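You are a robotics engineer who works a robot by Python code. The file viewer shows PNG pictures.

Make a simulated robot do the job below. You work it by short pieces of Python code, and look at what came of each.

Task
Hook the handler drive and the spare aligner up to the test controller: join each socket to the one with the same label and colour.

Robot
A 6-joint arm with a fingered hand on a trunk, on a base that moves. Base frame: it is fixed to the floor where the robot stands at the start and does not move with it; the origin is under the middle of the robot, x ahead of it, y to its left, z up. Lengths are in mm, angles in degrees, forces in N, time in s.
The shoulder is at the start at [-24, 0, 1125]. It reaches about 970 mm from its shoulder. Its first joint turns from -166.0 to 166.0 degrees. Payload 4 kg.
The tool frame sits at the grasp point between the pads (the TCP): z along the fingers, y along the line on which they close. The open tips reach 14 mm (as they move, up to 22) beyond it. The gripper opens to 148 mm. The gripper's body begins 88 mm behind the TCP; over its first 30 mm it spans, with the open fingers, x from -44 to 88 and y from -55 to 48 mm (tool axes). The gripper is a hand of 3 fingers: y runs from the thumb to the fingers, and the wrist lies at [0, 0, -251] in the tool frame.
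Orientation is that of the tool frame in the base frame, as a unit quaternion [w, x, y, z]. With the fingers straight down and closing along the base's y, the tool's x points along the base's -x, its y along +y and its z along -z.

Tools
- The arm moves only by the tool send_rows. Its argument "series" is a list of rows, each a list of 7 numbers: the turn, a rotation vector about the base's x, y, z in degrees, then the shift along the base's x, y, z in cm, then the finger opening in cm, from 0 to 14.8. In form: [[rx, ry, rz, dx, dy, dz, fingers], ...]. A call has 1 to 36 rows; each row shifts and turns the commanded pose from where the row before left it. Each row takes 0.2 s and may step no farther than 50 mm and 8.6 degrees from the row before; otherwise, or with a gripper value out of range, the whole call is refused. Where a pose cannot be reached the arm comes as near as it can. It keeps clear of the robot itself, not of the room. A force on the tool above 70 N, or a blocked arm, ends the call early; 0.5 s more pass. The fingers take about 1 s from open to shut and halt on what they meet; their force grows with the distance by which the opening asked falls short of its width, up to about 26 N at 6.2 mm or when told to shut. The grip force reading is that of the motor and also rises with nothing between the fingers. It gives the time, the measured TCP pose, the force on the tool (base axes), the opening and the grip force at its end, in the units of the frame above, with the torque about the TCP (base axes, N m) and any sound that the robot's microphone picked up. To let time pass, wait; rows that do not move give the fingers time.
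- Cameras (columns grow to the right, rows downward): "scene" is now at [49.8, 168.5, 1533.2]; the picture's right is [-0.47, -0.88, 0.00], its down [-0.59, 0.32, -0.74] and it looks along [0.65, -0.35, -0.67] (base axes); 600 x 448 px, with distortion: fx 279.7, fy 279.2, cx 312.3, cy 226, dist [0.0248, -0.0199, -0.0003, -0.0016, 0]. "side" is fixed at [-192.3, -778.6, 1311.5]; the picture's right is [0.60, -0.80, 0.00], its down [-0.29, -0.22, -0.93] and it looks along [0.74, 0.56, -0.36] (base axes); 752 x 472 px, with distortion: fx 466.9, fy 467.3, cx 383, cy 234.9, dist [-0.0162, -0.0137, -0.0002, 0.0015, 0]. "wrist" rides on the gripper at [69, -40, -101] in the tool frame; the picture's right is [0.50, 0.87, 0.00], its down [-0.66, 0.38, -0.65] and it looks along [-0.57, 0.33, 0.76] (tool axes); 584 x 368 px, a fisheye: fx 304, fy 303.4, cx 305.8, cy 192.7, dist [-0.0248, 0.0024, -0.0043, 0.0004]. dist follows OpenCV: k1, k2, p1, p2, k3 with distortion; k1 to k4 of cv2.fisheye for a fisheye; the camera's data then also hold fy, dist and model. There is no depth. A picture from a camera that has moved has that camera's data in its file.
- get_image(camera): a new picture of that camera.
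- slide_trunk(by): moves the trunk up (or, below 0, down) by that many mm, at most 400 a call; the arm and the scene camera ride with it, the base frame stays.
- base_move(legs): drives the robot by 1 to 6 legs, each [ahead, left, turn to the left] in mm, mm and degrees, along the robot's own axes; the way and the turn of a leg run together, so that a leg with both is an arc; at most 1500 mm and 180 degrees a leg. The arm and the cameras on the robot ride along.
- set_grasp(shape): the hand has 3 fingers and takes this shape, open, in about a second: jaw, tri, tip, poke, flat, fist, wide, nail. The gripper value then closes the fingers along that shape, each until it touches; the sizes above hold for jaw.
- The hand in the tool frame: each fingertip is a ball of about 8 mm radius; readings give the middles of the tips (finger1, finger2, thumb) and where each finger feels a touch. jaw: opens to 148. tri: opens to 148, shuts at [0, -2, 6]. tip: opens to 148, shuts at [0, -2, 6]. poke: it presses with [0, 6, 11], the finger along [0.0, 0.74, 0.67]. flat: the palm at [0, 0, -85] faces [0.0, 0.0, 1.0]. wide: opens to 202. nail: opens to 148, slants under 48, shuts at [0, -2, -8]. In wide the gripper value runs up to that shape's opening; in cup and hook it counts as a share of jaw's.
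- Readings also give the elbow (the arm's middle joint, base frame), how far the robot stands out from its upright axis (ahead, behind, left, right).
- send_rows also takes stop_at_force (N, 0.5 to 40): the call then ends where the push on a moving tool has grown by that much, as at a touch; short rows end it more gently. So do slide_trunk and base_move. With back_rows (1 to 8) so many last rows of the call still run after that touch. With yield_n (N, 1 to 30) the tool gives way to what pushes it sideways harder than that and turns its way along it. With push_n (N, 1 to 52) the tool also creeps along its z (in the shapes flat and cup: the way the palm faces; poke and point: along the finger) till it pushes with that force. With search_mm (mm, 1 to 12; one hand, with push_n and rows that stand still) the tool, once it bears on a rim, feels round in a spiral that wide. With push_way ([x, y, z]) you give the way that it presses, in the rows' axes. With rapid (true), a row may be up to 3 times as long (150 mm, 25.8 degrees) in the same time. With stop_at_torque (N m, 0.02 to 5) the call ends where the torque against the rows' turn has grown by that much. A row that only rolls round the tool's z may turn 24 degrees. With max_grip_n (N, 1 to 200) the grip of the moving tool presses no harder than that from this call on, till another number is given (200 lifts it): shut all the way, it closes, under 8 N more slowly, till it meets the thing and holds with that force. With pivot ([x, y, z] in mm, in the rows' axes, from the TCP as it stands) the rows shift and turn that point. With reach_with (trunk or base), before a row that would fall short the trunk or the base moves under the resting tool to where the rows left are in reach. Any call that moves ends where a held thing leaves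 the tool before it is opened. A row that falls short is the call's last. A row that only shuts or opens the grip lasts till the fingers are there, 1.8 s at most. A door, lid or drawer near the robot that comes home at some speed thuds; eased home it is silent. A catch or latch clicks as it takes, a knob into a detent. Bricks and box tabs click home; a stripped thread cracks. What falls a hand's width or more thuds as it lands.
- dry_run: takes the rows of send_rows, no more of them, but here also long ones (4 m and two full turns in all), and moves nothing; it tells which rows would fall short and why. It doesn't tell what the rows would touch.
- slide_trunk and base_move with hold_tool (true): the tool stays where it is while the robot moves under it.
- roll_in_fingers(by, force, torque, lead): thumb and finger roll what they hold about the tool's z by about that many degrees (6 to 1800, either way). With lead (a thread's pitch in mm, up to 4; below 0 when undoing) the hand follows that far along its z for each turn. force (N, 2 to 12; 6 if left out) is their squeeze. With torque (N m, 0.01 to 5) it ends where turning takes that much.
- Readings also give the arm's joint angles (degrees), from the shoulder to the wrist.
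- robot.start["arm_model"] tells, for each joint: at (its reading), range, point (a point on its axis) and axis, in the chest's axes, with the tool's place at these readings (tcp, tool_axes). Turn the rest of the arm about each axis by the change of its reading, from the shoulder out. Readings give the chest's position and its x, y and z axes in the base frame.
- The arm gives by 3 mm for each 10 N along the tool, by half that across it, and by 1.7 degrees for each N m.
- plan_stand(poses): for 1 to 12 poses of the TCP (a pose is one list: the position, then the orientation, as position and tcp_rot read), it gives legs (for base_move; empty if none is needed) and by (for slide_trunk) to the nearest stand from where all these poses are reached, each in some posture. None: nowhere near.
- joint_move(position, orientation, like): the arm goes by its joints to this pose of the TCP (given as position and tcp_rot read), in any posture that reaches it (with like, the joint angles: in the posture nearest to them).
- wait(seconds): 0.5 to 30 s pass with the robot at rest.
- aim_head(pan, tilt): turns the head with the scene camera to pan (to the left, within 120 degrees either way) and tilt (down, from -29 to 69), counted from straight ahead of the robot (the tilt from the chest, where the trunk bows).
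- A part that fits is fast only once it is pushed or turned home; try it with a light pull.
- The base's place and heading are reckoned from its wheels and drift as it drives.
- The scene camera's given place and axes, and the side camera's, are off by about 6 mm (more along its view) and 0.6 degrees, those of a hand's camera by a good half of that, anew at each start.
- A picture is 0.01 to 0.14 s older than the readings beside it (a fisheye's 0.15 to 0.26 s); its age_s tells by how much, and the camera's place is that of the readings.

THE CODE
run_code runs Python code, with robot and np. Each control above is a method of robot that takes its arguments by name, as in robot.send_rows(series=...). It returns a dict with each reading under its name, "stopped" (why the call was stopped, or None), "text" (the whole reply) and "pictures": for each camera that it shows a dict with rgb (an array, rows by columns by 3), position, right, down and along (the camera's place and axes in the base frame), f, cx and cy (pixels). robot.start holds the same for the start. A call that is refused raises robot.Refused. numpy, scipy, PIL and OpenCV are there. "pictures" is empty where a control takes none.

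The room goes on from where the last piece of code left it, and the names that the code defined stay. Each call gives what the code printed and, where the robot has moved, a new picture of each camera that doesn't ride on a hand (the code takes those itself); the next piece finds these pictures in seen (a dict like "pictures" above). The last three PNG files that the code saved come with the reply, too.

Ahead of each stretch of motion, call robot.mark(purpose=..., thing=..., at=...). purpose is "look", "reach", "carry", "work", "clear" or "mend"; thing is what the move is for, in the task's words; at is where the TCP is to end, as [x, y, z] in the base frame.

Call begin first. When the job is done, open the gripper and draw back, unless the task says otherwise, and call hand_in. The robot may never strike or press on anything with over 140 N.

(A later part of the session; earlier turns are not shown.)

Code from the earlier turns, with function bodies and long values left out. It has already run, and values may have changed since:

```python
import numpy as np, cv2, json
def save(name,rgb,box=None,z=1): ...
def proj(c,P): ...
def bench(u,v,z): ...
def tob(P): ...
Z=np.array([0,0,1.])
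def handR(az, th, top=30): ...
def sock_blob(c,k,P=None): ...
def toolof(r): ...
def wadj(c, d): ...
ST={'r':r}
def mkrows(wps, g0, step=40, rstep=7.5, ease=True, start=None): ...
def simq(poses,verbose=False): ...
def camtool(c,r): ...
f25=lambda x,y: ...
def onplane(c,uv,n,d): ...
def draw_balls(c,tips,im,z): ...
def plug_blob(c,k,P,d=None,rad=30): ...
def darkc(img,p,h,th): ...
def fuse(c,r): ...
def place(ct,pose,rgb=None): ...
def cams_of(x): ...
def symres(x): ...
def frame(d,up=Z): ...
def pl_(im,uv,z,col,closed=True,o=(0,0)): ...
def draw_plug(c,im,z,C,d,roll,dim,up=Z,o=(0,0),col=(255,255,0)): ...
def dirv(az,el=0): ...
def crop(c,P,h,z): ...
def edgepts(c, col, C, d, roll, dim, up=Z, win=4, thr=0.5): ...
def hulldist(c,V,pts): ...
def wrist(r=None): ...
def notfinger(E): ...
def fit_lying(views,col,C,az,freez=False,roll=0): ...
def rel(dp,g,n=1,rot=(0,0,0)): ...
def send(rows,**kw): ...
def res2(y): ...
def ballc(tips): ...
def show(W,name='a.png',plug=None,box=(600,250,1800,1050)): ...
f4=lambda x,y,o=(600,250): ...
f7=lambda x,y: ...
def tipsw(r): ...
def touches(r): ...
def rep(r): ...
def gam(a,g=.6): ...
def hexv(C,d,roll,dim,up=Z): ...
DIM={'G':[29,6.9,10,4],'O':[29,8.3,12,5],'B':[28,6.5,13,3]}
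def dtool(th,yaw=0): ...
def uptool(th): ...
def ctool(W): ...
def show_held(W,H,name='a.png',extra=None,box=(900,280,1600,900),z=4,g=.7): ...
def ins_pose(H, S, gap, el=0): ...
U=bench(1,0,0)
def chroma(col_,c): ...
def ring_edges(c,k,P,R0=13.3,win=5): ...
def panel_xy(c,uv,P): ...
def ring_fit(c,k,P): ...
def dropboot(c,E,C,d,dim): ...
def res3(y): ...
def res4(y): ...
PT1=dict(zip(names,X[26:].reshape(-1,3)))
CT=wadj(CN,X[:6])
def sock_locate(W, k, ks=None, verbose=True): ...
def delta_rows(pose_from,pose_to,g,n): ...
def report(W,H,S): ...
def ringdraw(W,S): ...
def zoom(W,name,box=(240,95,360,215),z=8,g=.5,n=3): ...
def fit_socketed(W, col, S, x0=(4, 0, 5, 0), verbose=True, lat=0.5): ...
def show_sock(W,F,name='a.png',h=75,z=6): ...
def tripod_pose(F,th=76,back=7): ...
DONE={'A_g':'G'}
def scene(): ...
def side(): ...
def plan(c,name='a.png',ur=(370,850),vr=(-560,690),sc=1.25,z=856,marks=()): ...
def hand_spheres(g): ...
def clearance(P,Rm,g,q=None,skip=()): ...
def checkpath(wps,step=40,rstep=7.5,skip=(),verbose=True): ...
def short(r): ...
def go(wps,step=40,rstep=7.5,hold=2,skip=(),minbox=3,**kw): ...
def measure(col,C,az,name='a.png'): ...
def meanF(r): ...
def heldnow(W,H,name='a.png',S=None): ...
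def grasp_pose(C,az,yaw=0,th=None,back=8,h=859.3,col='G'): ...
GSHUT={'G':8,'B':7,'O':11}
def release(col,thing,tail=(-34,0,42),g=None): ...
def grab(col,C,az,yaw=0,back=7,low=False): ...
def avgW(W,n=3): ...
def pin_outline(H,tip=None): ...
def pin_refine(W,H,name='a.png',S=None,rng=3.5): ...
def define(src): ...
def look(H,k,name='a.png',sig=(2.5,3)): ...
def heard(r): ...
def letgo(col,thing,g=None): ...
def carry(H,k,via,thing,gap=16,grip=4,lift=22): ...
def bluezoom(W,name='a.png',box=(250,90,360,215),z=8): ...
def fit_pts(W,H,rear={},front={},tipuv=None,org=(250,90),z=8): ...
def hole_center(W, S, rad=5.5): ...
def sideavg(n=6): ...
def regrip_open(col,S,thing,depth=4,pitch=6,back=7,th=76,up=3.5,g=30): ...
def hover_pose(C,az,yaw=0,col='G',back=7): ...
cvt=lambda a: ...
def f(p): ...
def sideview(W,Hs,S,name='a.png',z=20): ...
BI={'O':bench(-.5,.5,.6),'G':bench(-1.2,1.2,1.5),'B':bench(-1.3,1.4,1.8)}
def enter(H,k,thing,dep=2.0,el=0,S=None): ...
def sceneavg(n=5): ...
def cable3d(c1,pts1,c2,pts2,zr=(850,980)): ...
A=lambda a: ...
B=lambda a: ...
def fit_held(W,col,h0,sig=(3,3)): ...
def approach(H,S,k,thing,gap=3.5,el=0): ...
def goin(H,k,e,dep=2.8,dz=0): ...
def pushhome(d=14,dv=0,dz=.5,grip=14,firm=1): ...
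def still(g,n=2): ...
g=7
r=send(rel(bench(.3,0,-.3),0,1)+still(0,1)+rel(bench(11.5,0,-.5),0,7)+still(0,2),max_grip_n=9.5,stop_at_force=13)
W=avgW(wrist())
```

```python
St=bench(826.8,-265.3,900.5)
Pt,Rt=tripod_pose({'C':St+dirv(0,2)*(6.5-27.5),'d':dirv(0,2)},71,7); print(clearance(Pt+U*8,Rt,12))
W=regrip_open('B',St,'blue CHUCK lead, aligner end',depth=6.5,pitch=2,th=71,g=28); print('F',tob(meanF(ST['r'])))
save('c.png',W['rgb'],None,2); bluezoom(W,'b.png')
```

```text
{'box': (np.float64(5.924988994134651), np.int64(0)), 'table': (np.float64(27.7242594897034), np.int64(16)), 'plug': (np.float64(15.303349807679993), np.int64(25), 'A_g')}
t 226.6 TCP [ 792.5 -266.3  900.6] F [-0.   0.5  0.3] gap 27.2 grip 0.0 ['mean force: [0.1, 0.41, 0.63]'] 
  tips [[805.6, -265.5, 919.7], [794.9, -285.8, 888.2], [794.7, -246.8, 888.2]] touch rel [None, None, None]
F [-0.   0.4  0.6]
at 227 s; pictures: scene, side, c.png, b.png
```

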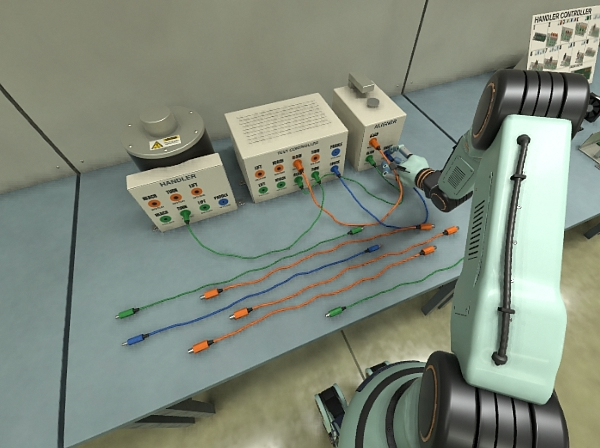

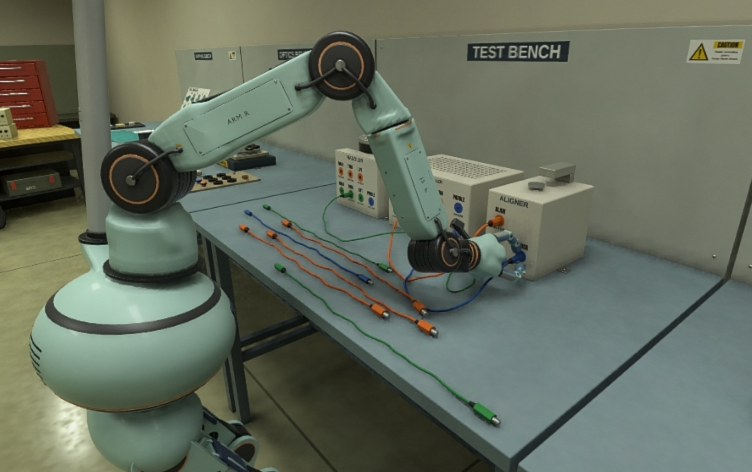

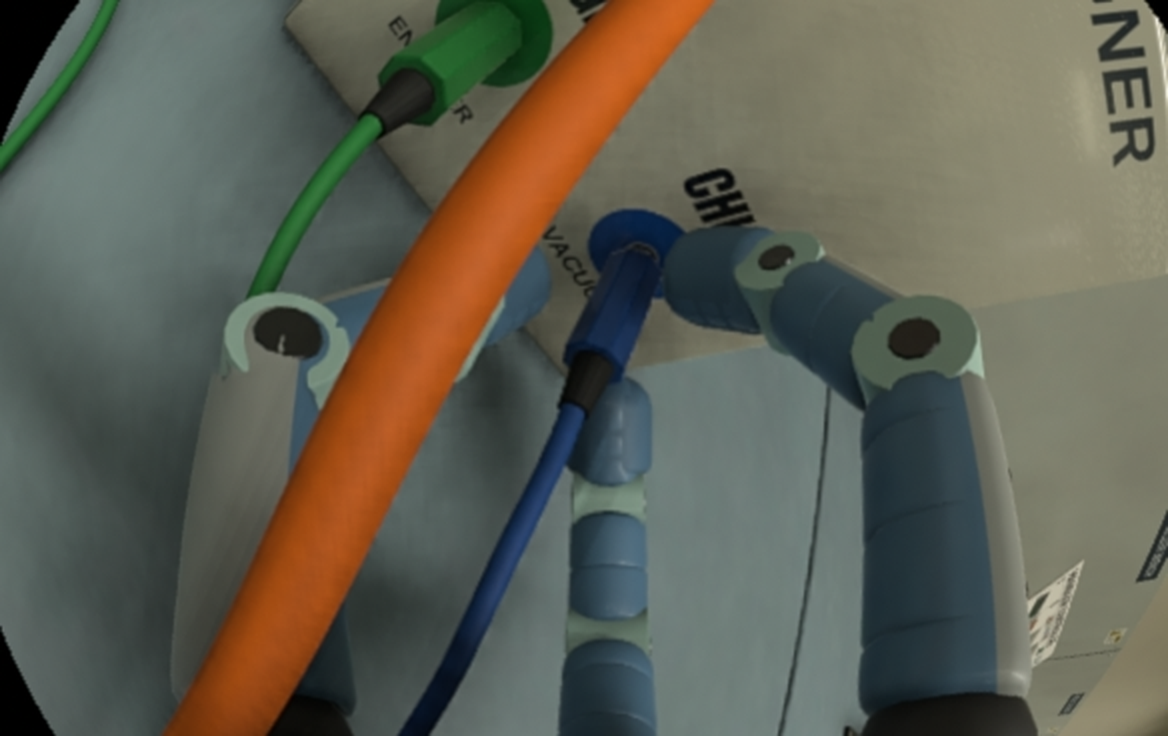

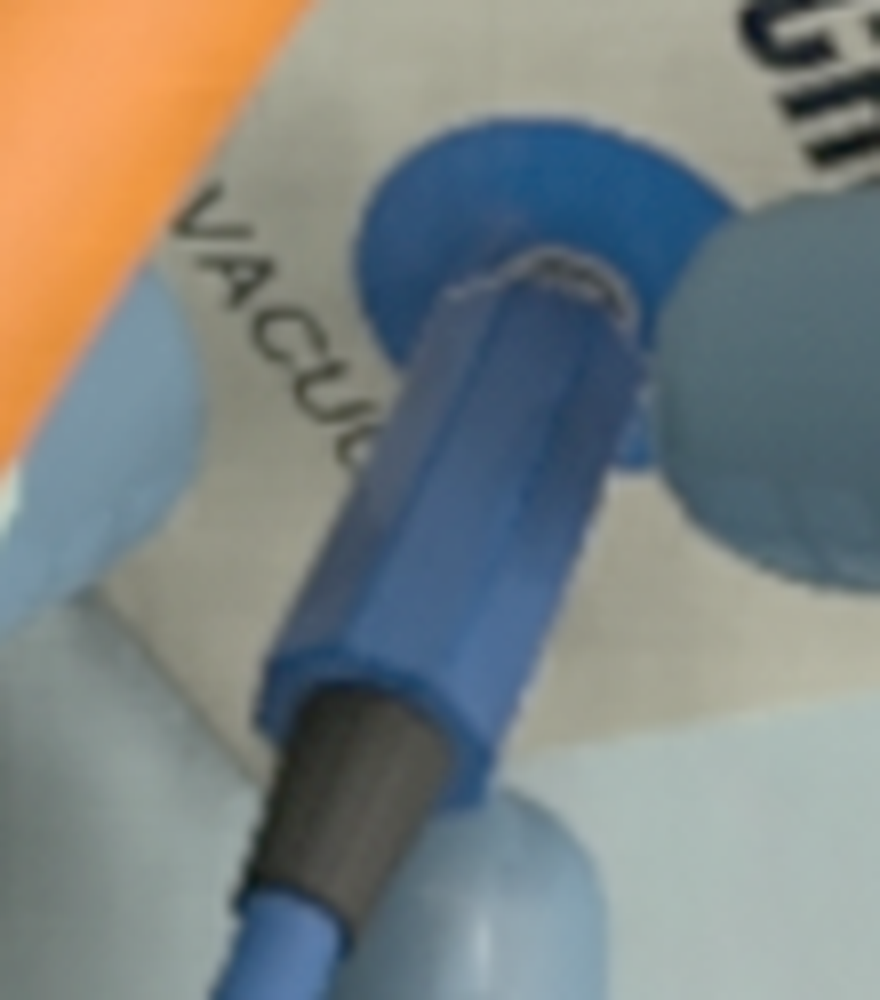

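```python
def tripush(dp=(0,0,0),d=12,dz0=.8):
    r=send(rel(bench(*dp),0,1)+still(0,4),max_grip_n=5); rep(r); Fm=tob(meanF(r)); print('F',Fm)
    dv,dz=np.clip(Fm[1]*.8,-1.5,1.5),np.clip(Fm[2]*.8,-1.5,1.5)+dz0
    r=send(rel(bench(1,dv,dz),0,1)+rel(bench(d,0,0),0,6)+still(0,2),max_grip_n=18,stop_at_force=15); rep(r); print('F',tob(meanF(r)))
    W=avgW(wrist()); ST['W']=W; bluezoom(W,'b.png'); return r
r=tripush((.3,.3,0))
```

```text
t 228.6 TCP [ 793.2 -264.9  899.3] F [-1.   0.5  1. ] gap 5.6 grip 4.5 ['mean force: [-0.82, 0.1, 0.83]'] 
  tips [[804.2, -263.6, 909.1], [797.7, -276.9, 890.7], [797.6, -255.2, 891.2]] touch rel [[-0.5, -1.2, -5.1], [-0.9, 3.7, 3.5], [-0.1, -4.2, 3.7]]
F [-0.8 -0.1  0.8]
t 230.6 TCP [ 798.6 -265.2  902. ] F [-14.2   1.5   0.8] gap 6.4 grip 18.0 ['mean force: [-13.96, 4.92, 0.64]', 'heard: snap'] 
  tips [[807.8, -265.1, 909.8], [801.5, -276.1, 892.7], [802.4, -257.0, 895.8]] touch rel [[0.5, -0.6, -4.2], [0.5, 3.7, 3.9], [-0.2, -3.6, 1.0]]
F [-14.7   1.4   0.6]
at 231 s; pictures: scene, side, b.png
```

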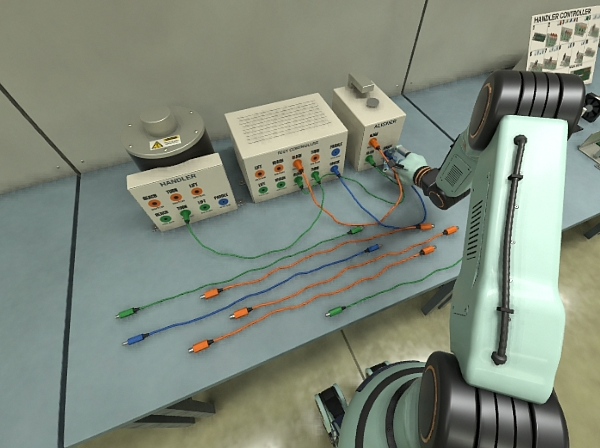

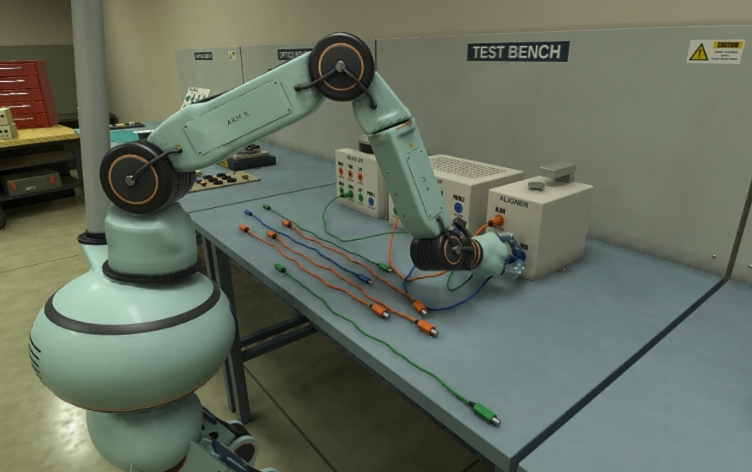

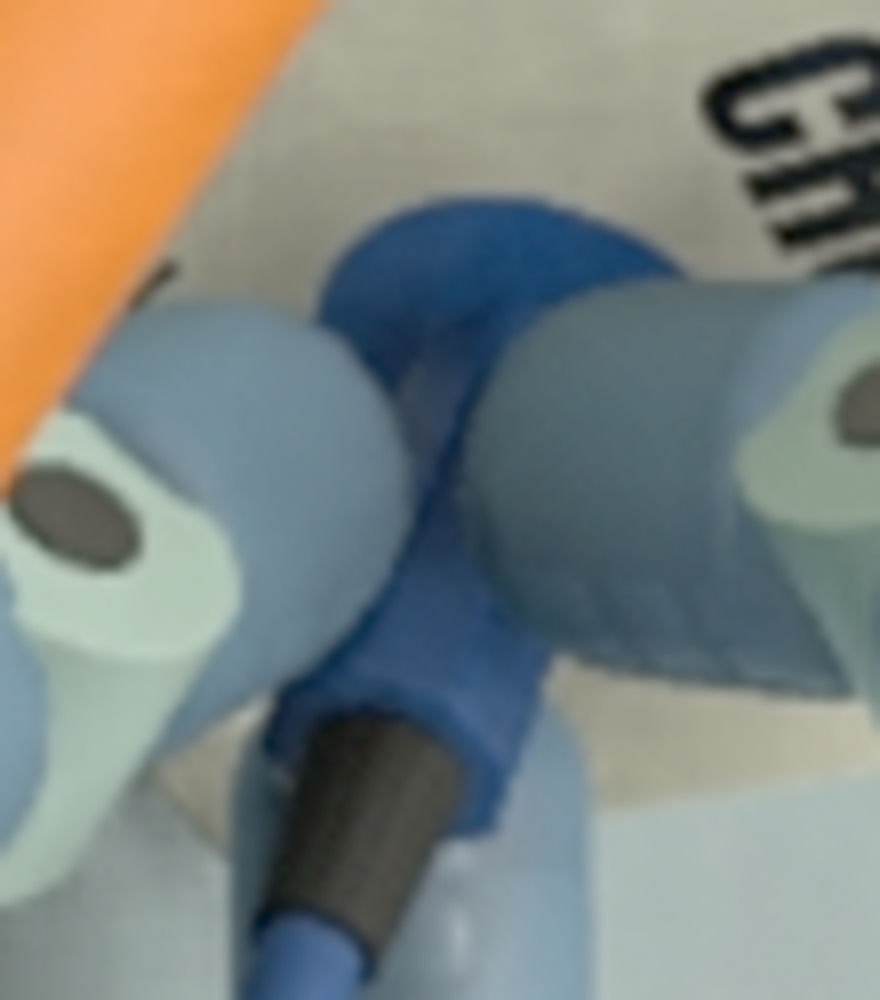

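```python
DONE['A_bC']='B'
sc_=sceneavg(); plan(sc_,'a.png',(370,850),(-560,690),1.0); plan(sc_,'b.png',(440,740),(-350,100),2.4)
sd=sideavg(); save('c.png',gam(sd['rgb'],.7),(340,200,520,345),6)
```

```text
at 231 s; pictures: a.png, b.png, c.png
```

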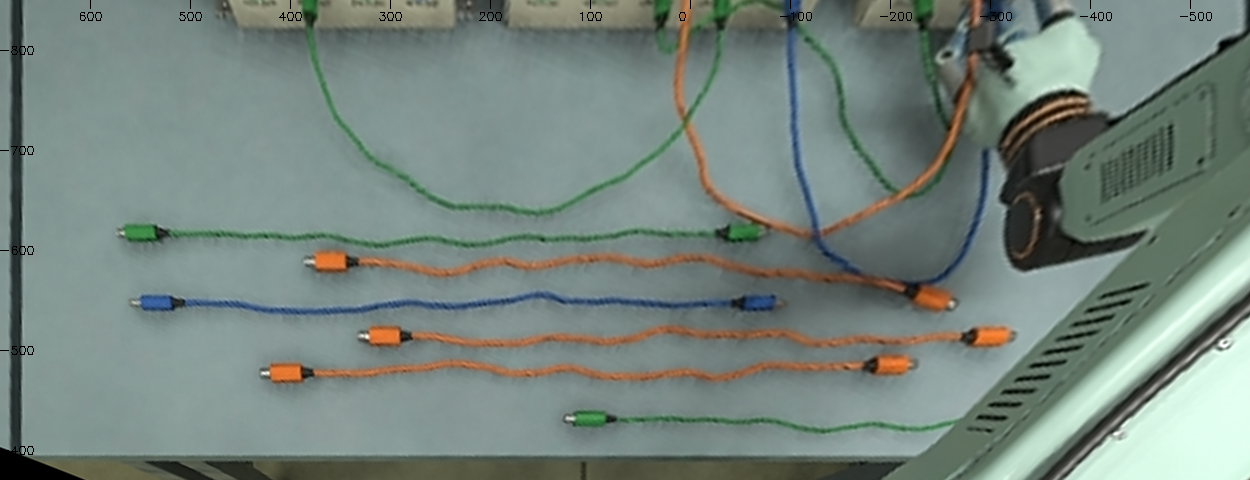

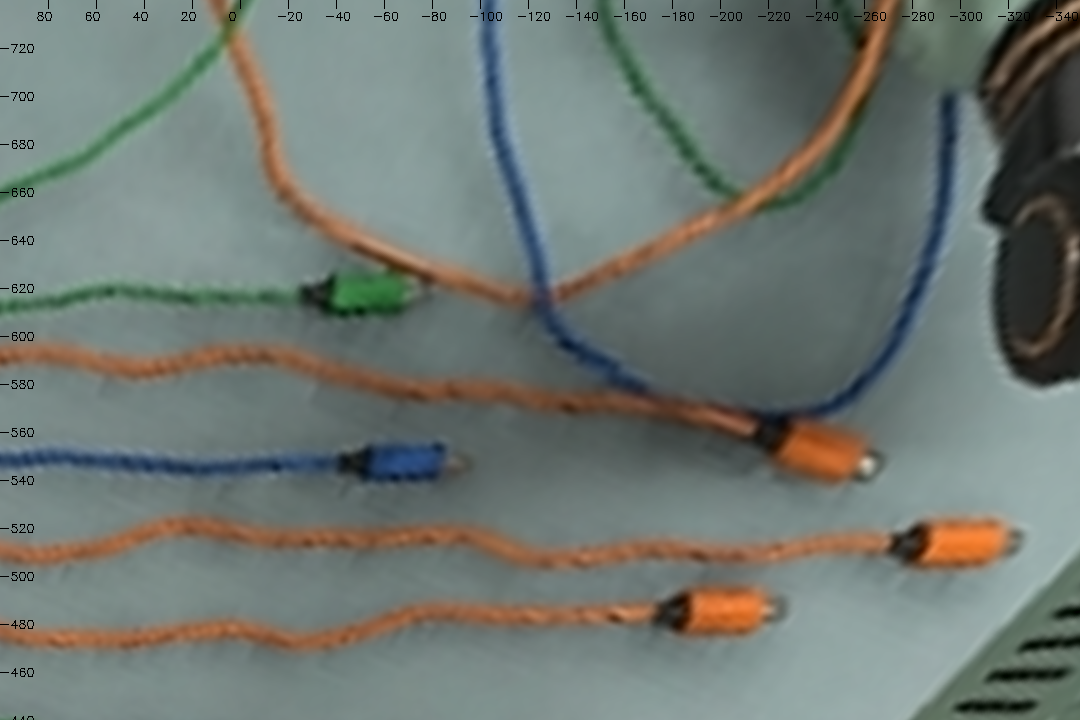

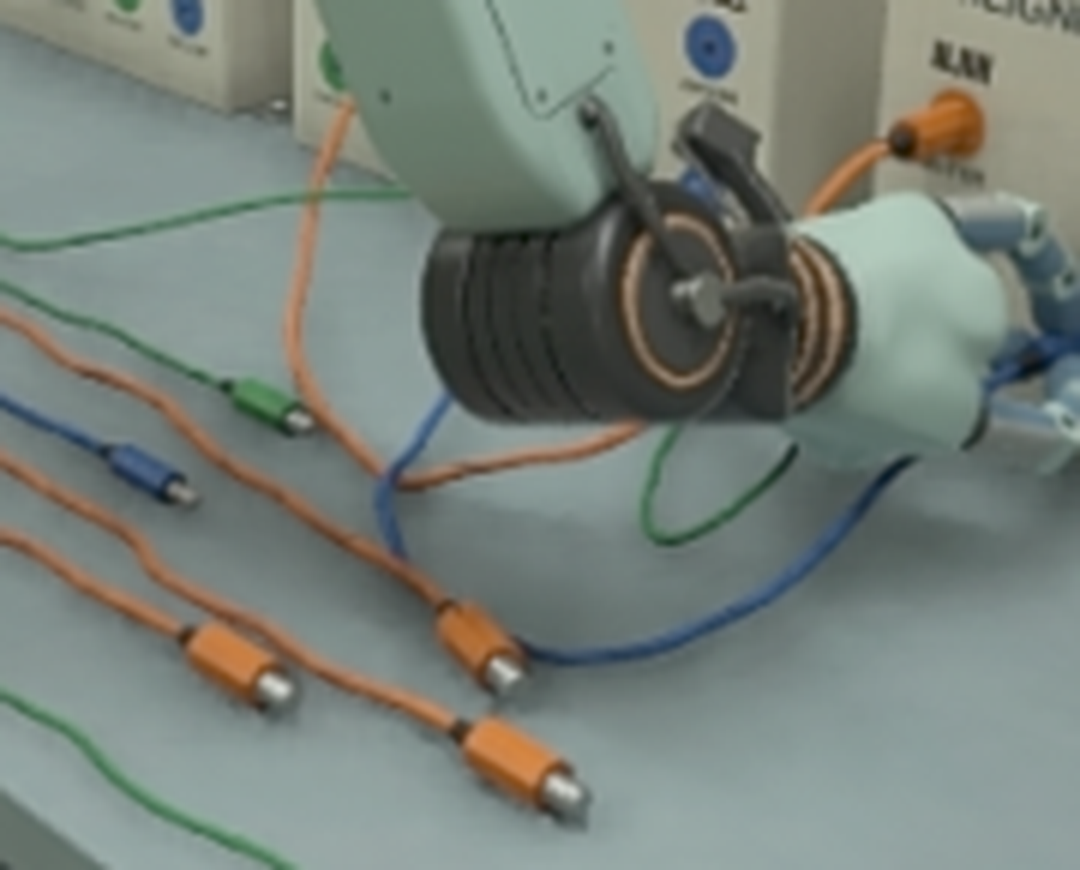

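```python
C=bench(424,-500,857.4); az=-90
r=letgo('B','blue CHUCK lead')
ph,Rh=hover_pose(C,az,0,'G')
robot.mark(purpose='reach',thing='green LIFT lead, controller end',at=[float(a) for a in grasp_pose(C,az,col='G')[0]])
r=go([(bench(725,-300,918),handR(-3,66),28),(bench(560,-430,945),handR(-50,55),28),(ph+Z*2,Rh,28)],step=42,rstep=8)
C2,az2=measure('G',C,az); az2=(az2+180)%360-180; save('c.png',ST['W']['rgb'],None,2)
```

```text
t 231.8 TCP [ 780.3 -265.1  902.1] F [ 0.6 -0.2  0.7] gap 28.7 grip 0.0 [] 
14 rows {'box': (42.9, 'row', 0, np.int64(0)), 'table': (16.4, 'row', 13, np.int64(10)), 'plug': (9.9, 'row', 0, np.int64(20), 'A_bC')} J4 -52.0 41.0 J5 -36.0 J6 56.0 80.0 maxstep 11.0
t 235.1 TCP [ 423.4 -473.2  888.3] F [-0.8  0.4  0.4] gap 28.8 grip 0.0 ['mean force: [-0.21, 0.05, -0.52]'] 
plug [ 424.6 -498.9  857.4] -90.4 moved [ 0.6  1.1 -0. ] n 88 res 0.18
at 235 s; pictures: scene, side, a.png, c.png
```

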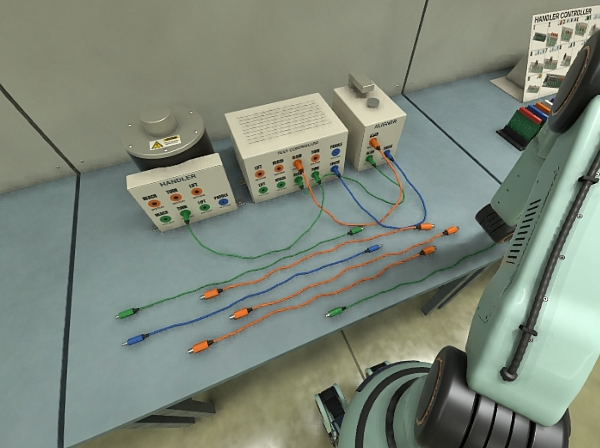

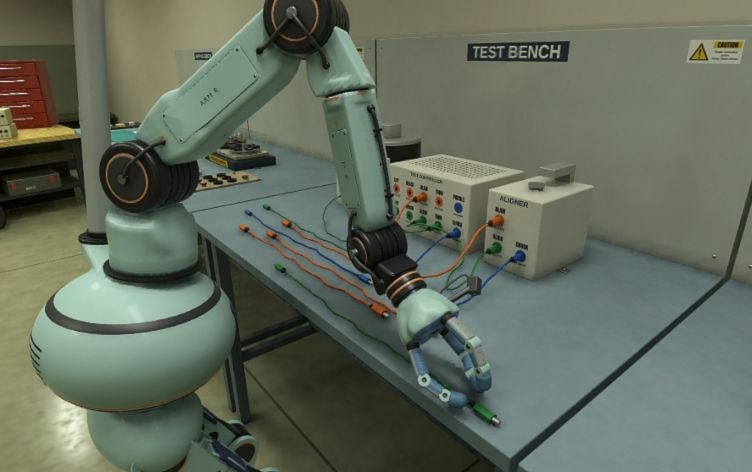

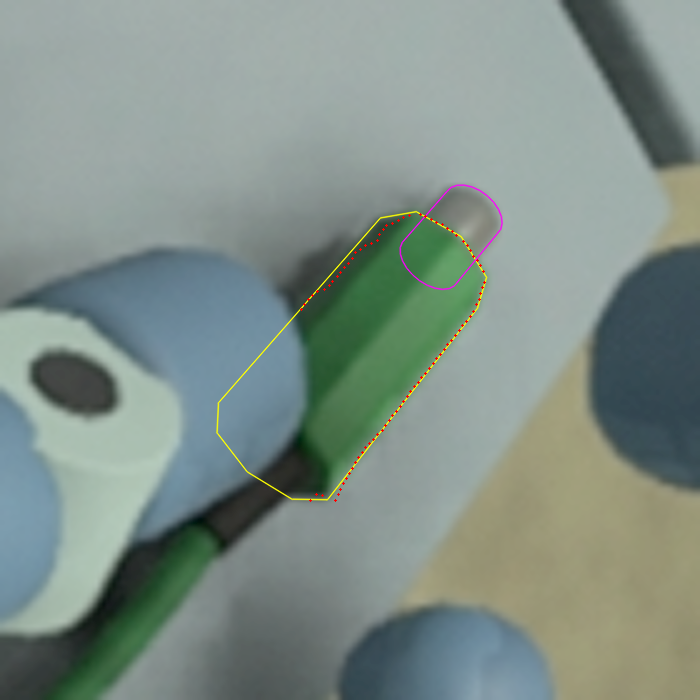

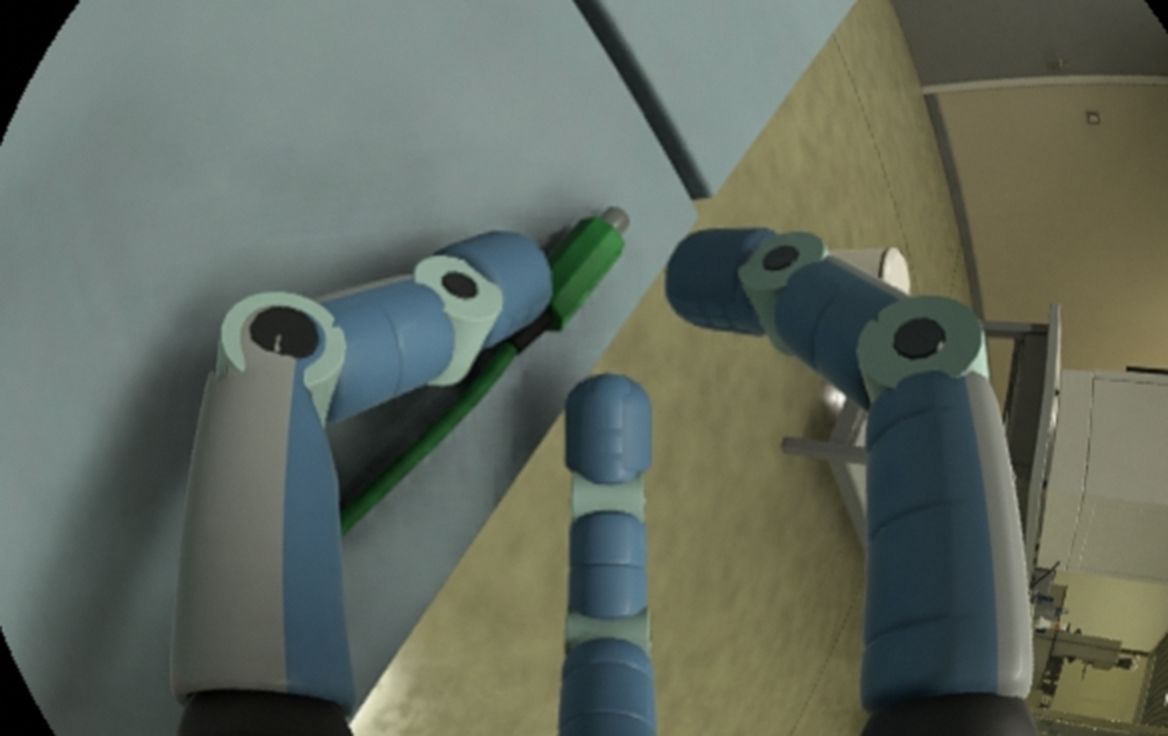

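```python
H=grab('G',C2,az2,0,back=7,pre=5)
```

```text
t 236.7 TCP [ 425.4 -491.2  871.7] F [-0.6  0.2  2.1] gap 27.6 grip 0.1 ['mean force: [0.28, -0.06, 1.87]'] 
  tips [[425.5, -508.2, 886.8], [406.8, -490.1, 858.8], [443.3, -490.1, 859.4]] touch rel [None, None, [-0.5, -5.3, -8.8]]
t 237.8 TCP [ 425.5 -490.2  869.3] F [2.5 1.1 5.1] gap 13.5 grip 2.7 ['mean force: [2.51, -0.52, 5.46]'] 
  tips [[425.9, -499.1, 874.3], [413.3, -491.6, 861.2], [438.4, -490.6, 859.8]] touch rel [None, [4.5, 0.2, -0.4], [-3.9, -3.3, -4.1]]
held [ 7.9  0.  -2.4 55.7  1.7  0.2] n 49 res [0.5 0.6 0.5]
at 238 s; pictures: scene, side, a.png, c.png
```

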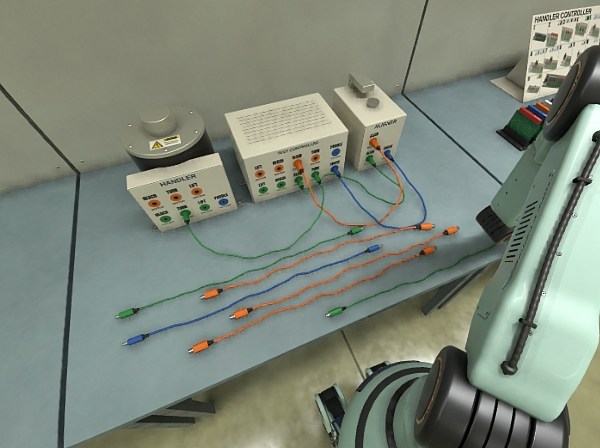

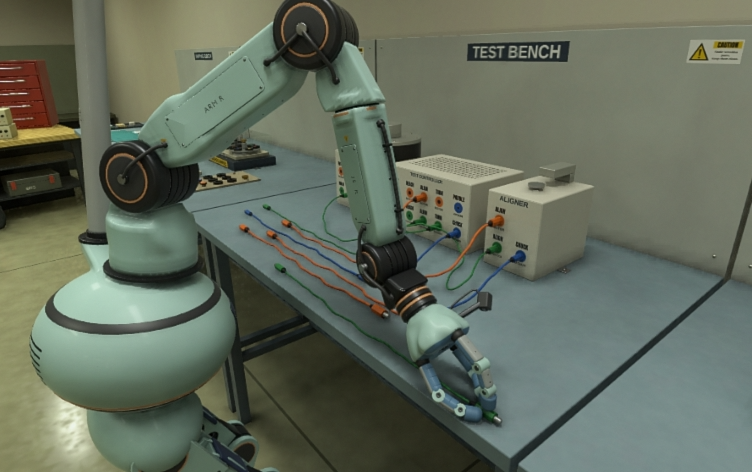

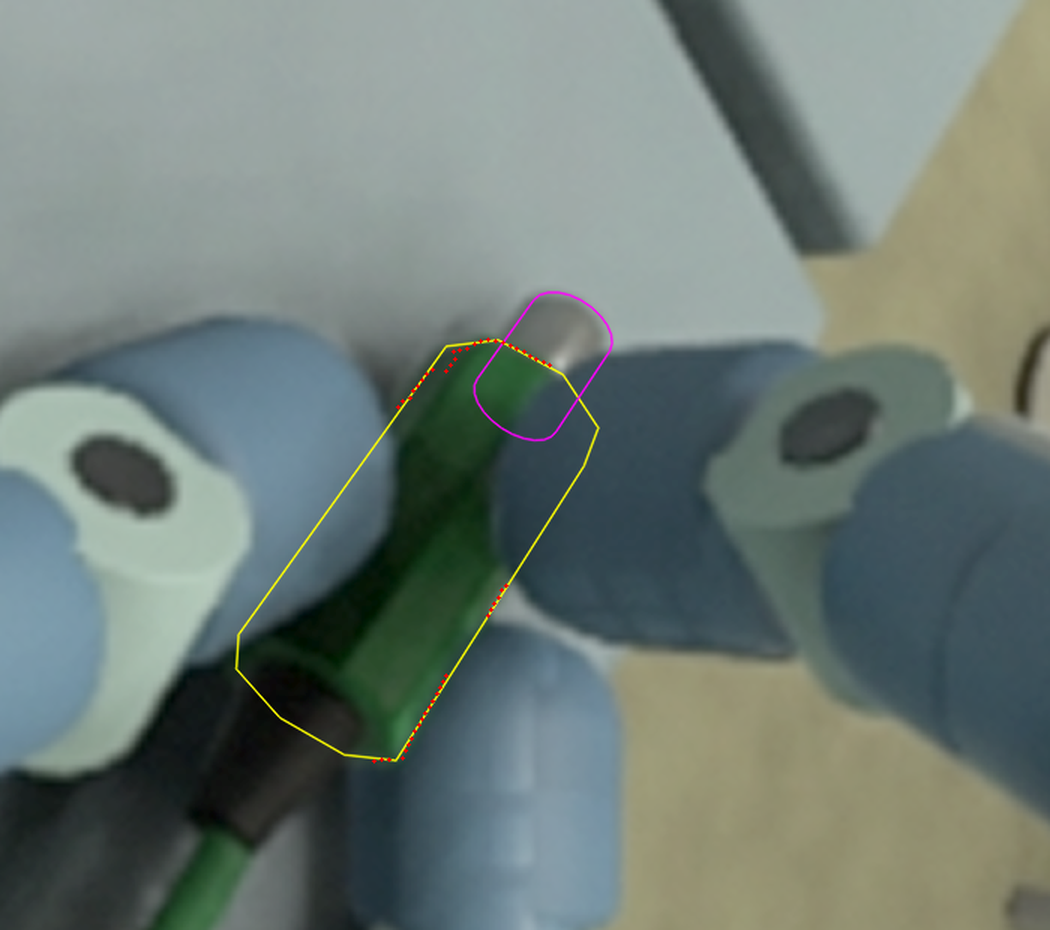

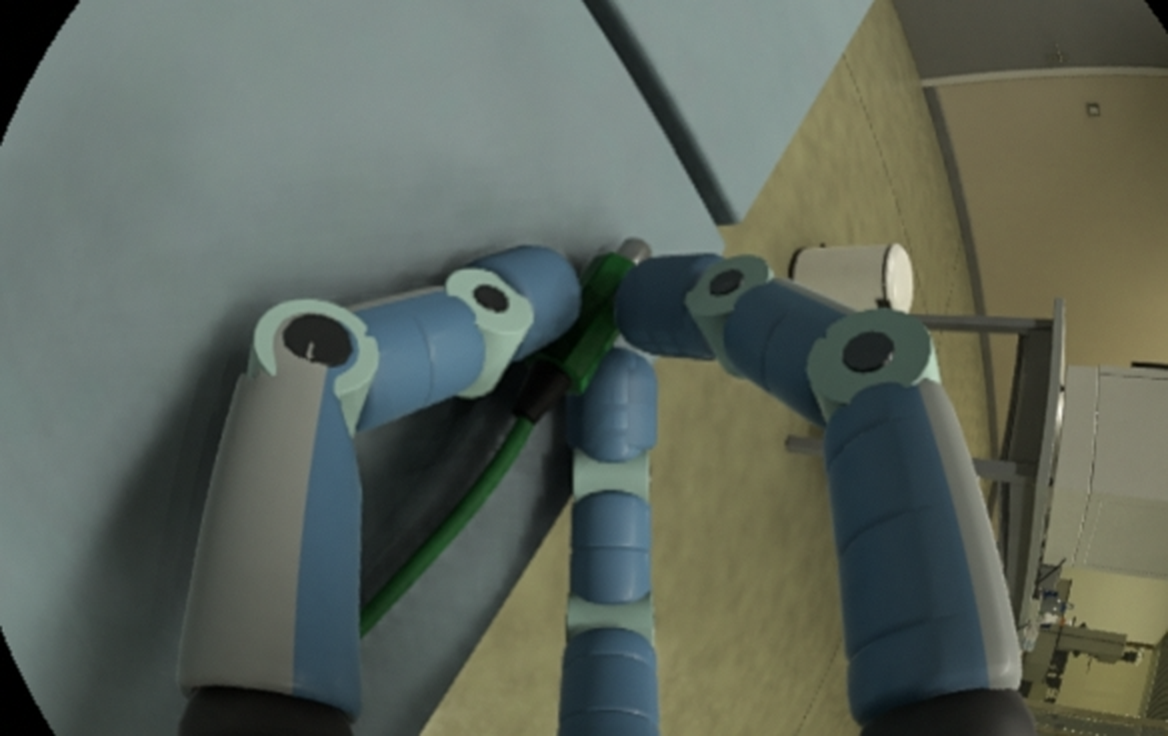

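```python
def carry(H,k,via,thing,gap=13,grip=4,lift=22,step=32):
    g=GSHUT[H['col']]; pp,Rp=ins_pose(H,PT1[k]+bench(-.5,1.5,2.5),gap); p0,R0=toolof(ST['r'])
    robot.mark(purpose='carry',thing=thing,at=[float(a) for a in ins_pose(H,PT1[k],-3)[0]])
    r=go([(p0+Z*lift,R0,g)]+[(P,Rm,g) for P,Rm in via]+[(pp-U*18+Z*4,Rp,g),(pp,Rp,g)],step=step,rstep=7,max_grip_n=grip); rep(r)
    H,S=look(H,k); save('c.png',ST['W']['rgb'],None,2); show_held(ST['W'],H,'b.png',ringdraw(ST['W'],S)); return H,S
H,S=carry(H,'C_gL',[(bench(475,-440,985),handR(-75,55)),(bench(610,-290,1075),handR(-45,55)),(bench(705,-50,1070),handR(-12,55)),(bench(735,135,970),handR(0,55))],'green LIFT lead, controller end',grip=4,step=40)
```

```text
24 rows {'box': (25.7, 'row', 23, np.int64(0)), 'table': (23.0, 'row', 0, np.int64(10)), 'plug': (71.0, 'row', 23, np.int64(15), 'C_gA')} J4 -2.0 42.0 J5 -20.0 J6 49.0 63.0 maxstep 8.0
t 243.2 TCP [778.  151.  908.4] F [-0.  -0.3 -0.8] gap 11.9 grip 2.9 ['mean force: [0.66, 0.04, -0.07]'] 
  tips [[786.6, 151.0, 913.1], [780.1, 138.8, 899.3], [779.2, 164.3, 898.4]] touch rel [None, [-0.4, 5.8, 0.1], [-0.3, -6.1, 0.6]]
rings [('C_oL', 60), ('C_oR', 50), ('C_gL', 57)] shift [-0.5  1.7  0.8] socket [826.3 151.5 898.8]
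held [ 6.8  1.3 -1.3 54.9  1.4 -0.3] n 46 res [0.3 0.3 0.4]
tip-socket [-15.4   0.   -0.6] axis [57.3 -0.1  0.9]
pin shift px -0.25 -0.75 score 4.05
tip-socket [-15.2   0.3  -0.7] axis [57.3 -0.1  0.9]
at 243 s; pictures: scene, side, a.png, c.png, b.png
```

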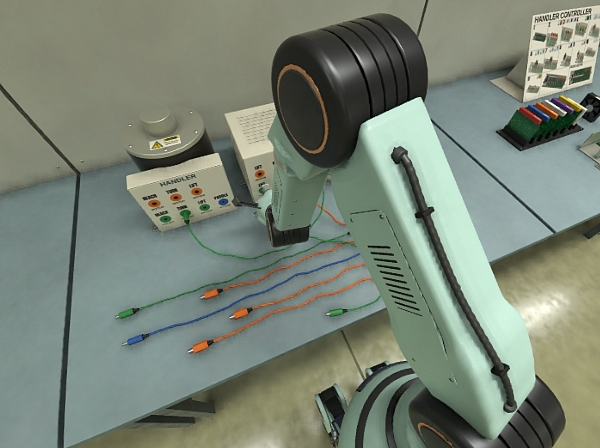

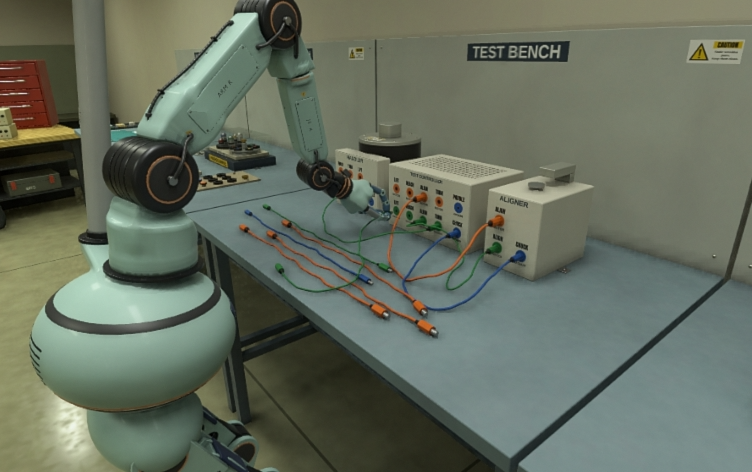

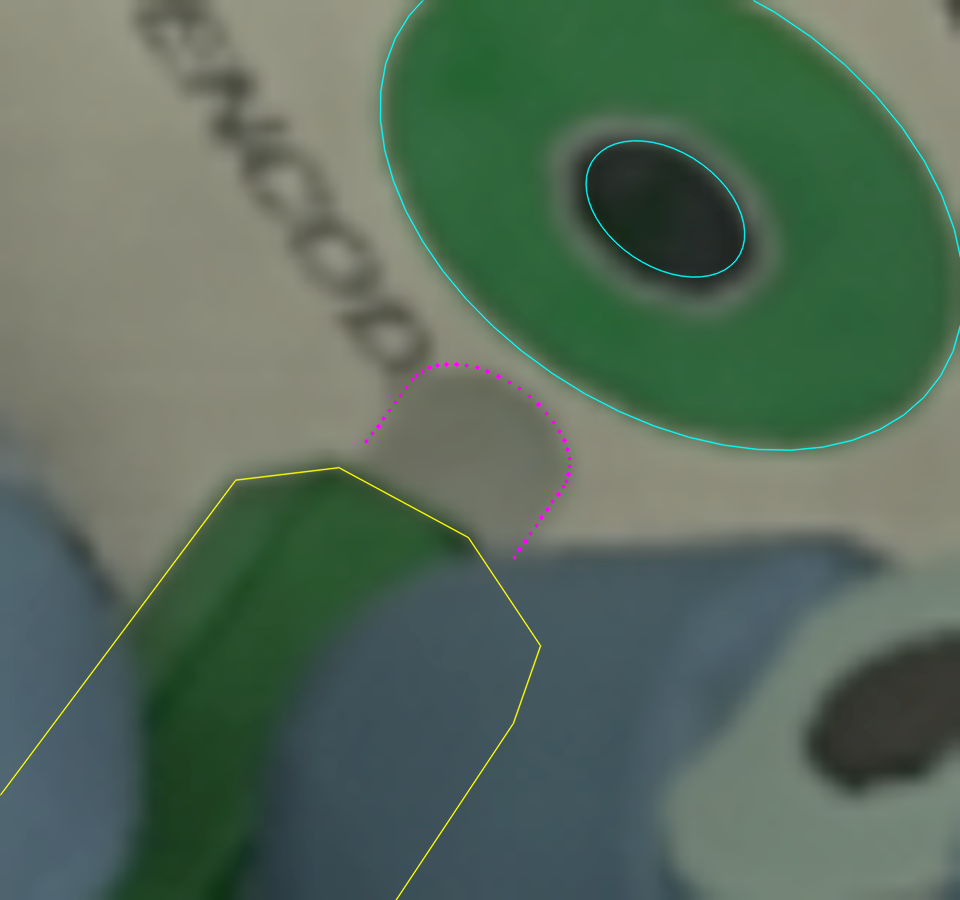

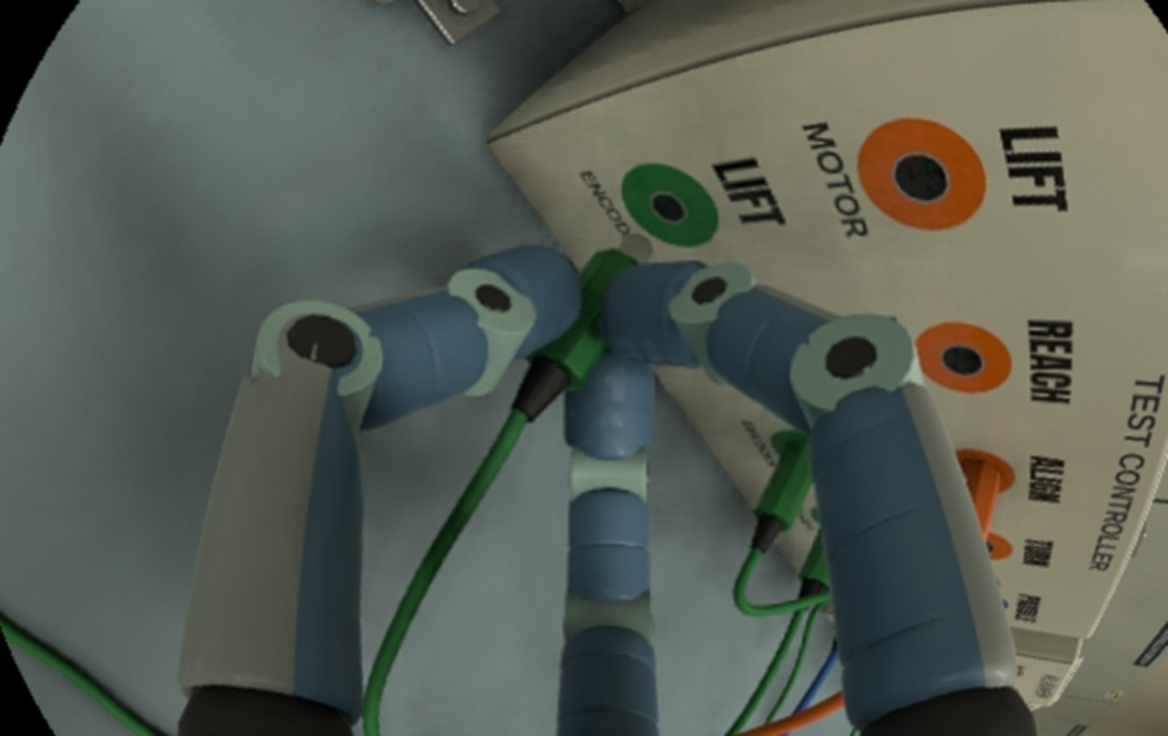

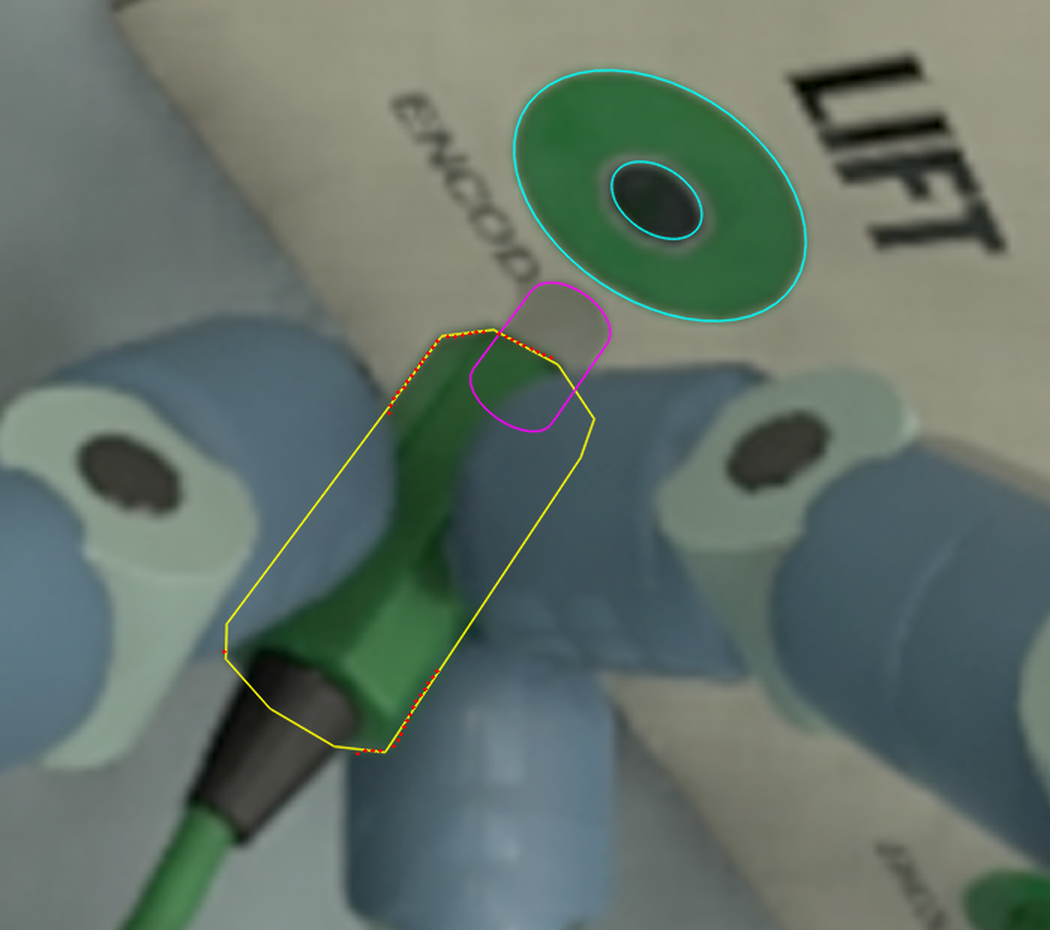

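```python
def rdir(W,H):
    p_,R_=W['pose']; d=R_@(H['tip']-CT['position']); return d/(d@U)
def lineup(H,S,k,thing,gap=2.0,el=0,refit=True):
    col=H['col']; g=GSHUT[col]; W=ST['W']; rd=rdir(W,H)
    robot.mark(purpose='work',thing=thing,at=[float(a) for a in ins_pose(H,S,-DIM[col][2])[0]])
    r=send(delta_rows(W['pose'],ins_pose(H,S+BI[col]-rd*gap,0,el),g,3)+still(g,2)); rep(r); print('F',tob(meanF(r)))
    W=avgW(wrist()); S=sock_locate(W,k); ST.update(W=W,S=S)
    if refit:
        H2=fit_held(W,col,H['h']*[1,0,1,1,1,0],sig=(2,2)); sh=proj(CT,H2['front'])[0]-proj(CT,H['front'])[0]; print('front moved px',sh)
    Hh=pin_refine(W,H,S=S,rng=2.0); p_,R_=W['pose']; e=p_+R_@Hh['tip']-S-BI[col]; rd=rdir(W,Hh); ep=e-rd*(e@U); print('gap',round(-e@U,1),'across',tob(ep))
    return Hh,S,-e@U,ep
def rayin(H,k,gap,ep,over=.7,dep=3.2,dz=0):
    g=GSHUT[H['col']]; rd=rdir(ST['W'],H); lat=(rd-U)
    r=send(rel(-ep+rd*min(.4,gap*.25),g,1)+rel(rd*(gap+over-min(.4,gap*.25)),g,2)+rel(U*1.0,g,1)+rel(U*(dep-over-1)-lat*over+Z*dz,g,1)+still(g,2)); rep(r); print('F',tob(meanF(r)))
    W=avgW(wrist()); ST['W']=W; zoom(W,'b.png',(270,85,360,165),11,.6); return r
H,S,gap,ep=lineup(H,S,'C_gL','green LIFT lead, controller end',el=.5)
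```

```text
t 244.3 TCP [790.6 154.2 913.2] F [ 0.2  0.  -0.2] gap 12.2 grip 2.8 ['mean force: [-0.03, 0.03, 0.01]'] 
  tips [[799.3, 154.1, 917.8], [792.7, 141.9, 904.1], [791.7, 167.4, 903.2]] touch rel [None, [-0.5, 5.7, -0.3], [-0.7, -6.6, 0.1]]
F [-0.  0.  0.]
rings [('C_oL', 60), ('C_oR', 32), ('C_gL', 22)] shift [-0.6  1.1  1.9] socket [826.2 151.  900. ]
held [ 7.4  0.7 -1.7 54.9  4.5  6.7] n 41 res [0.3 0.3 0.3]
front moved px [-0.7 -1.6]
pin shift px -0.5 -0.5 score 3.54
gap 1.7 across [ 0.   2.3 -1.4]
at 244 s; pictures: scene, side, a.png
```

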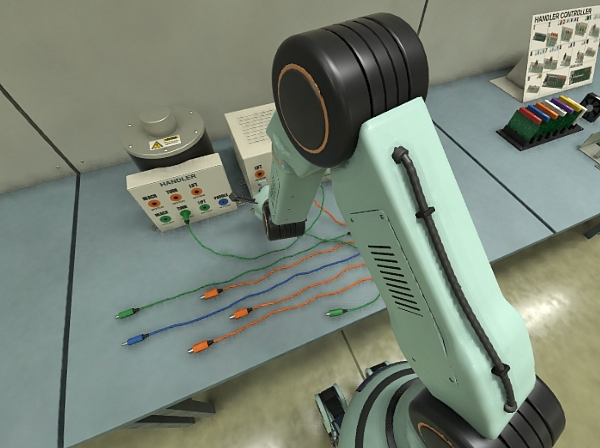

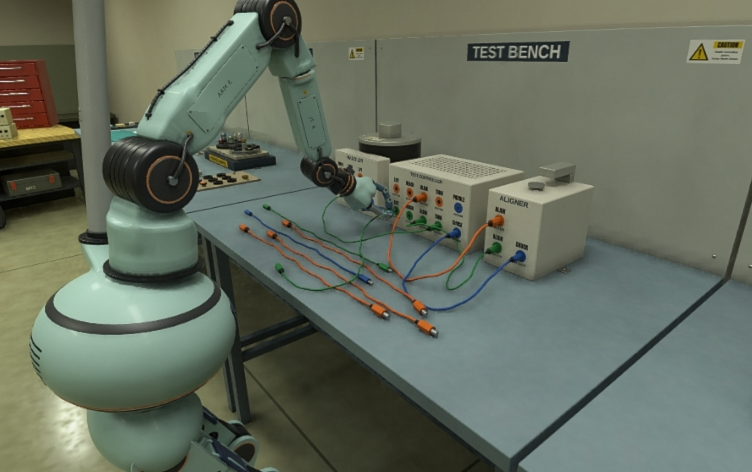

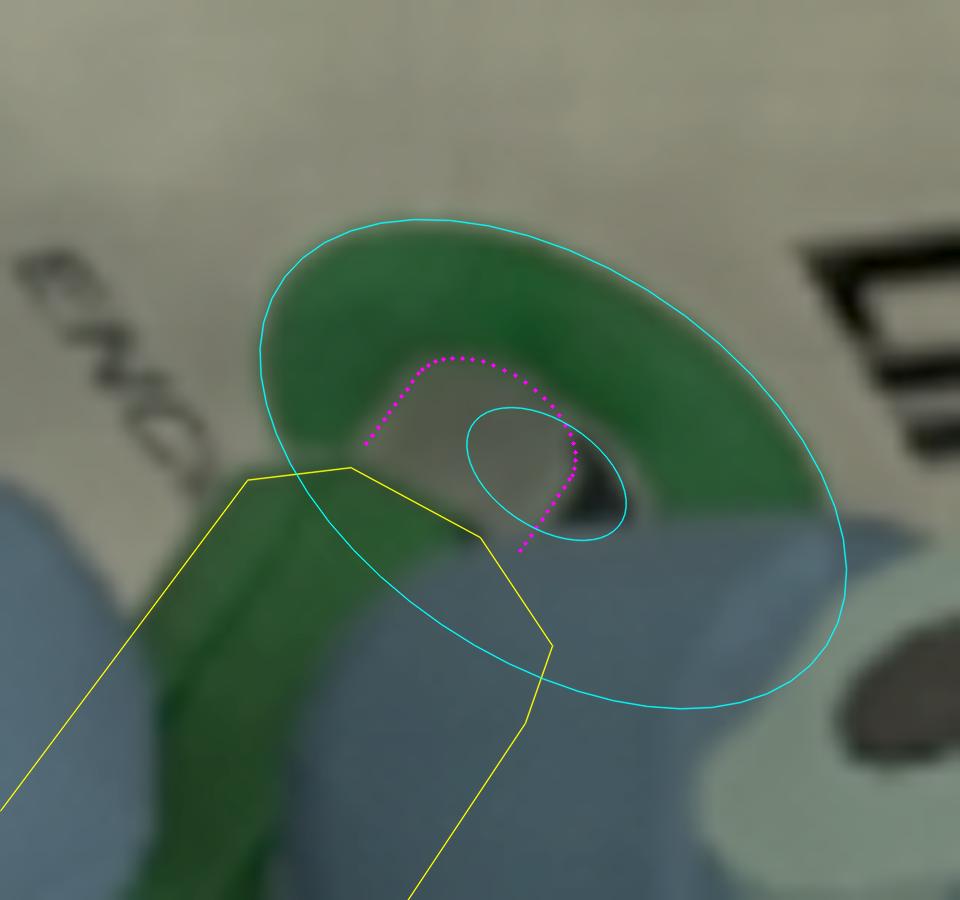

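```python
def rayin(H,k,gap,ep,over=.7,dep=3.2,dz=0):
    g=GSHUT[H['col']]; rd=rdir(ST['W'],H); lat=(rd-U); e=tob(ep); b=tob(rd)
    a=float(np.clip(max(e[1]/b[1],e[2]/b[2],0.2),0,max(gap-.8,0)))
    r=send(rel(-ep+rd*a,g,1)+rel(rd*(gap+over-a),g,2)+rel(U*1.0,g,1)+rel(U*(dep-over-1)-lat*over+Z*dz,g,1)+still(g,2)); rep(r); print('F',tob(meanF(r)))
    W=avgW(wrist()); ST['W']=W; zoom(W,'b.png',(270,85,360,165),11,.6); return r
print(tob(rdir(ST['W'],H)))
r=rayin(H,'C_gL',gap,ep)
```

```text
[ 1.  -0.7 -1.1]
t 245.8 TCP [795.5 150.5 912. ] F [-1.9  1.1  0.1] gap 10.9 grip 2.9 ['mean force: [-1.36, 0.42, -0.27]'] 
  tips [[804.2, 150.5, 916.6], [796.0, 140.5, 903.2], [795.9, 162.6, 903.3]] touch rel [None, [-0.2, 4.4, -0.9], [-0.3, -3.7, -0.1]]
F [-1.4  0.1 -0.3]
at 246 s; pictures: scene, side, b.png
```

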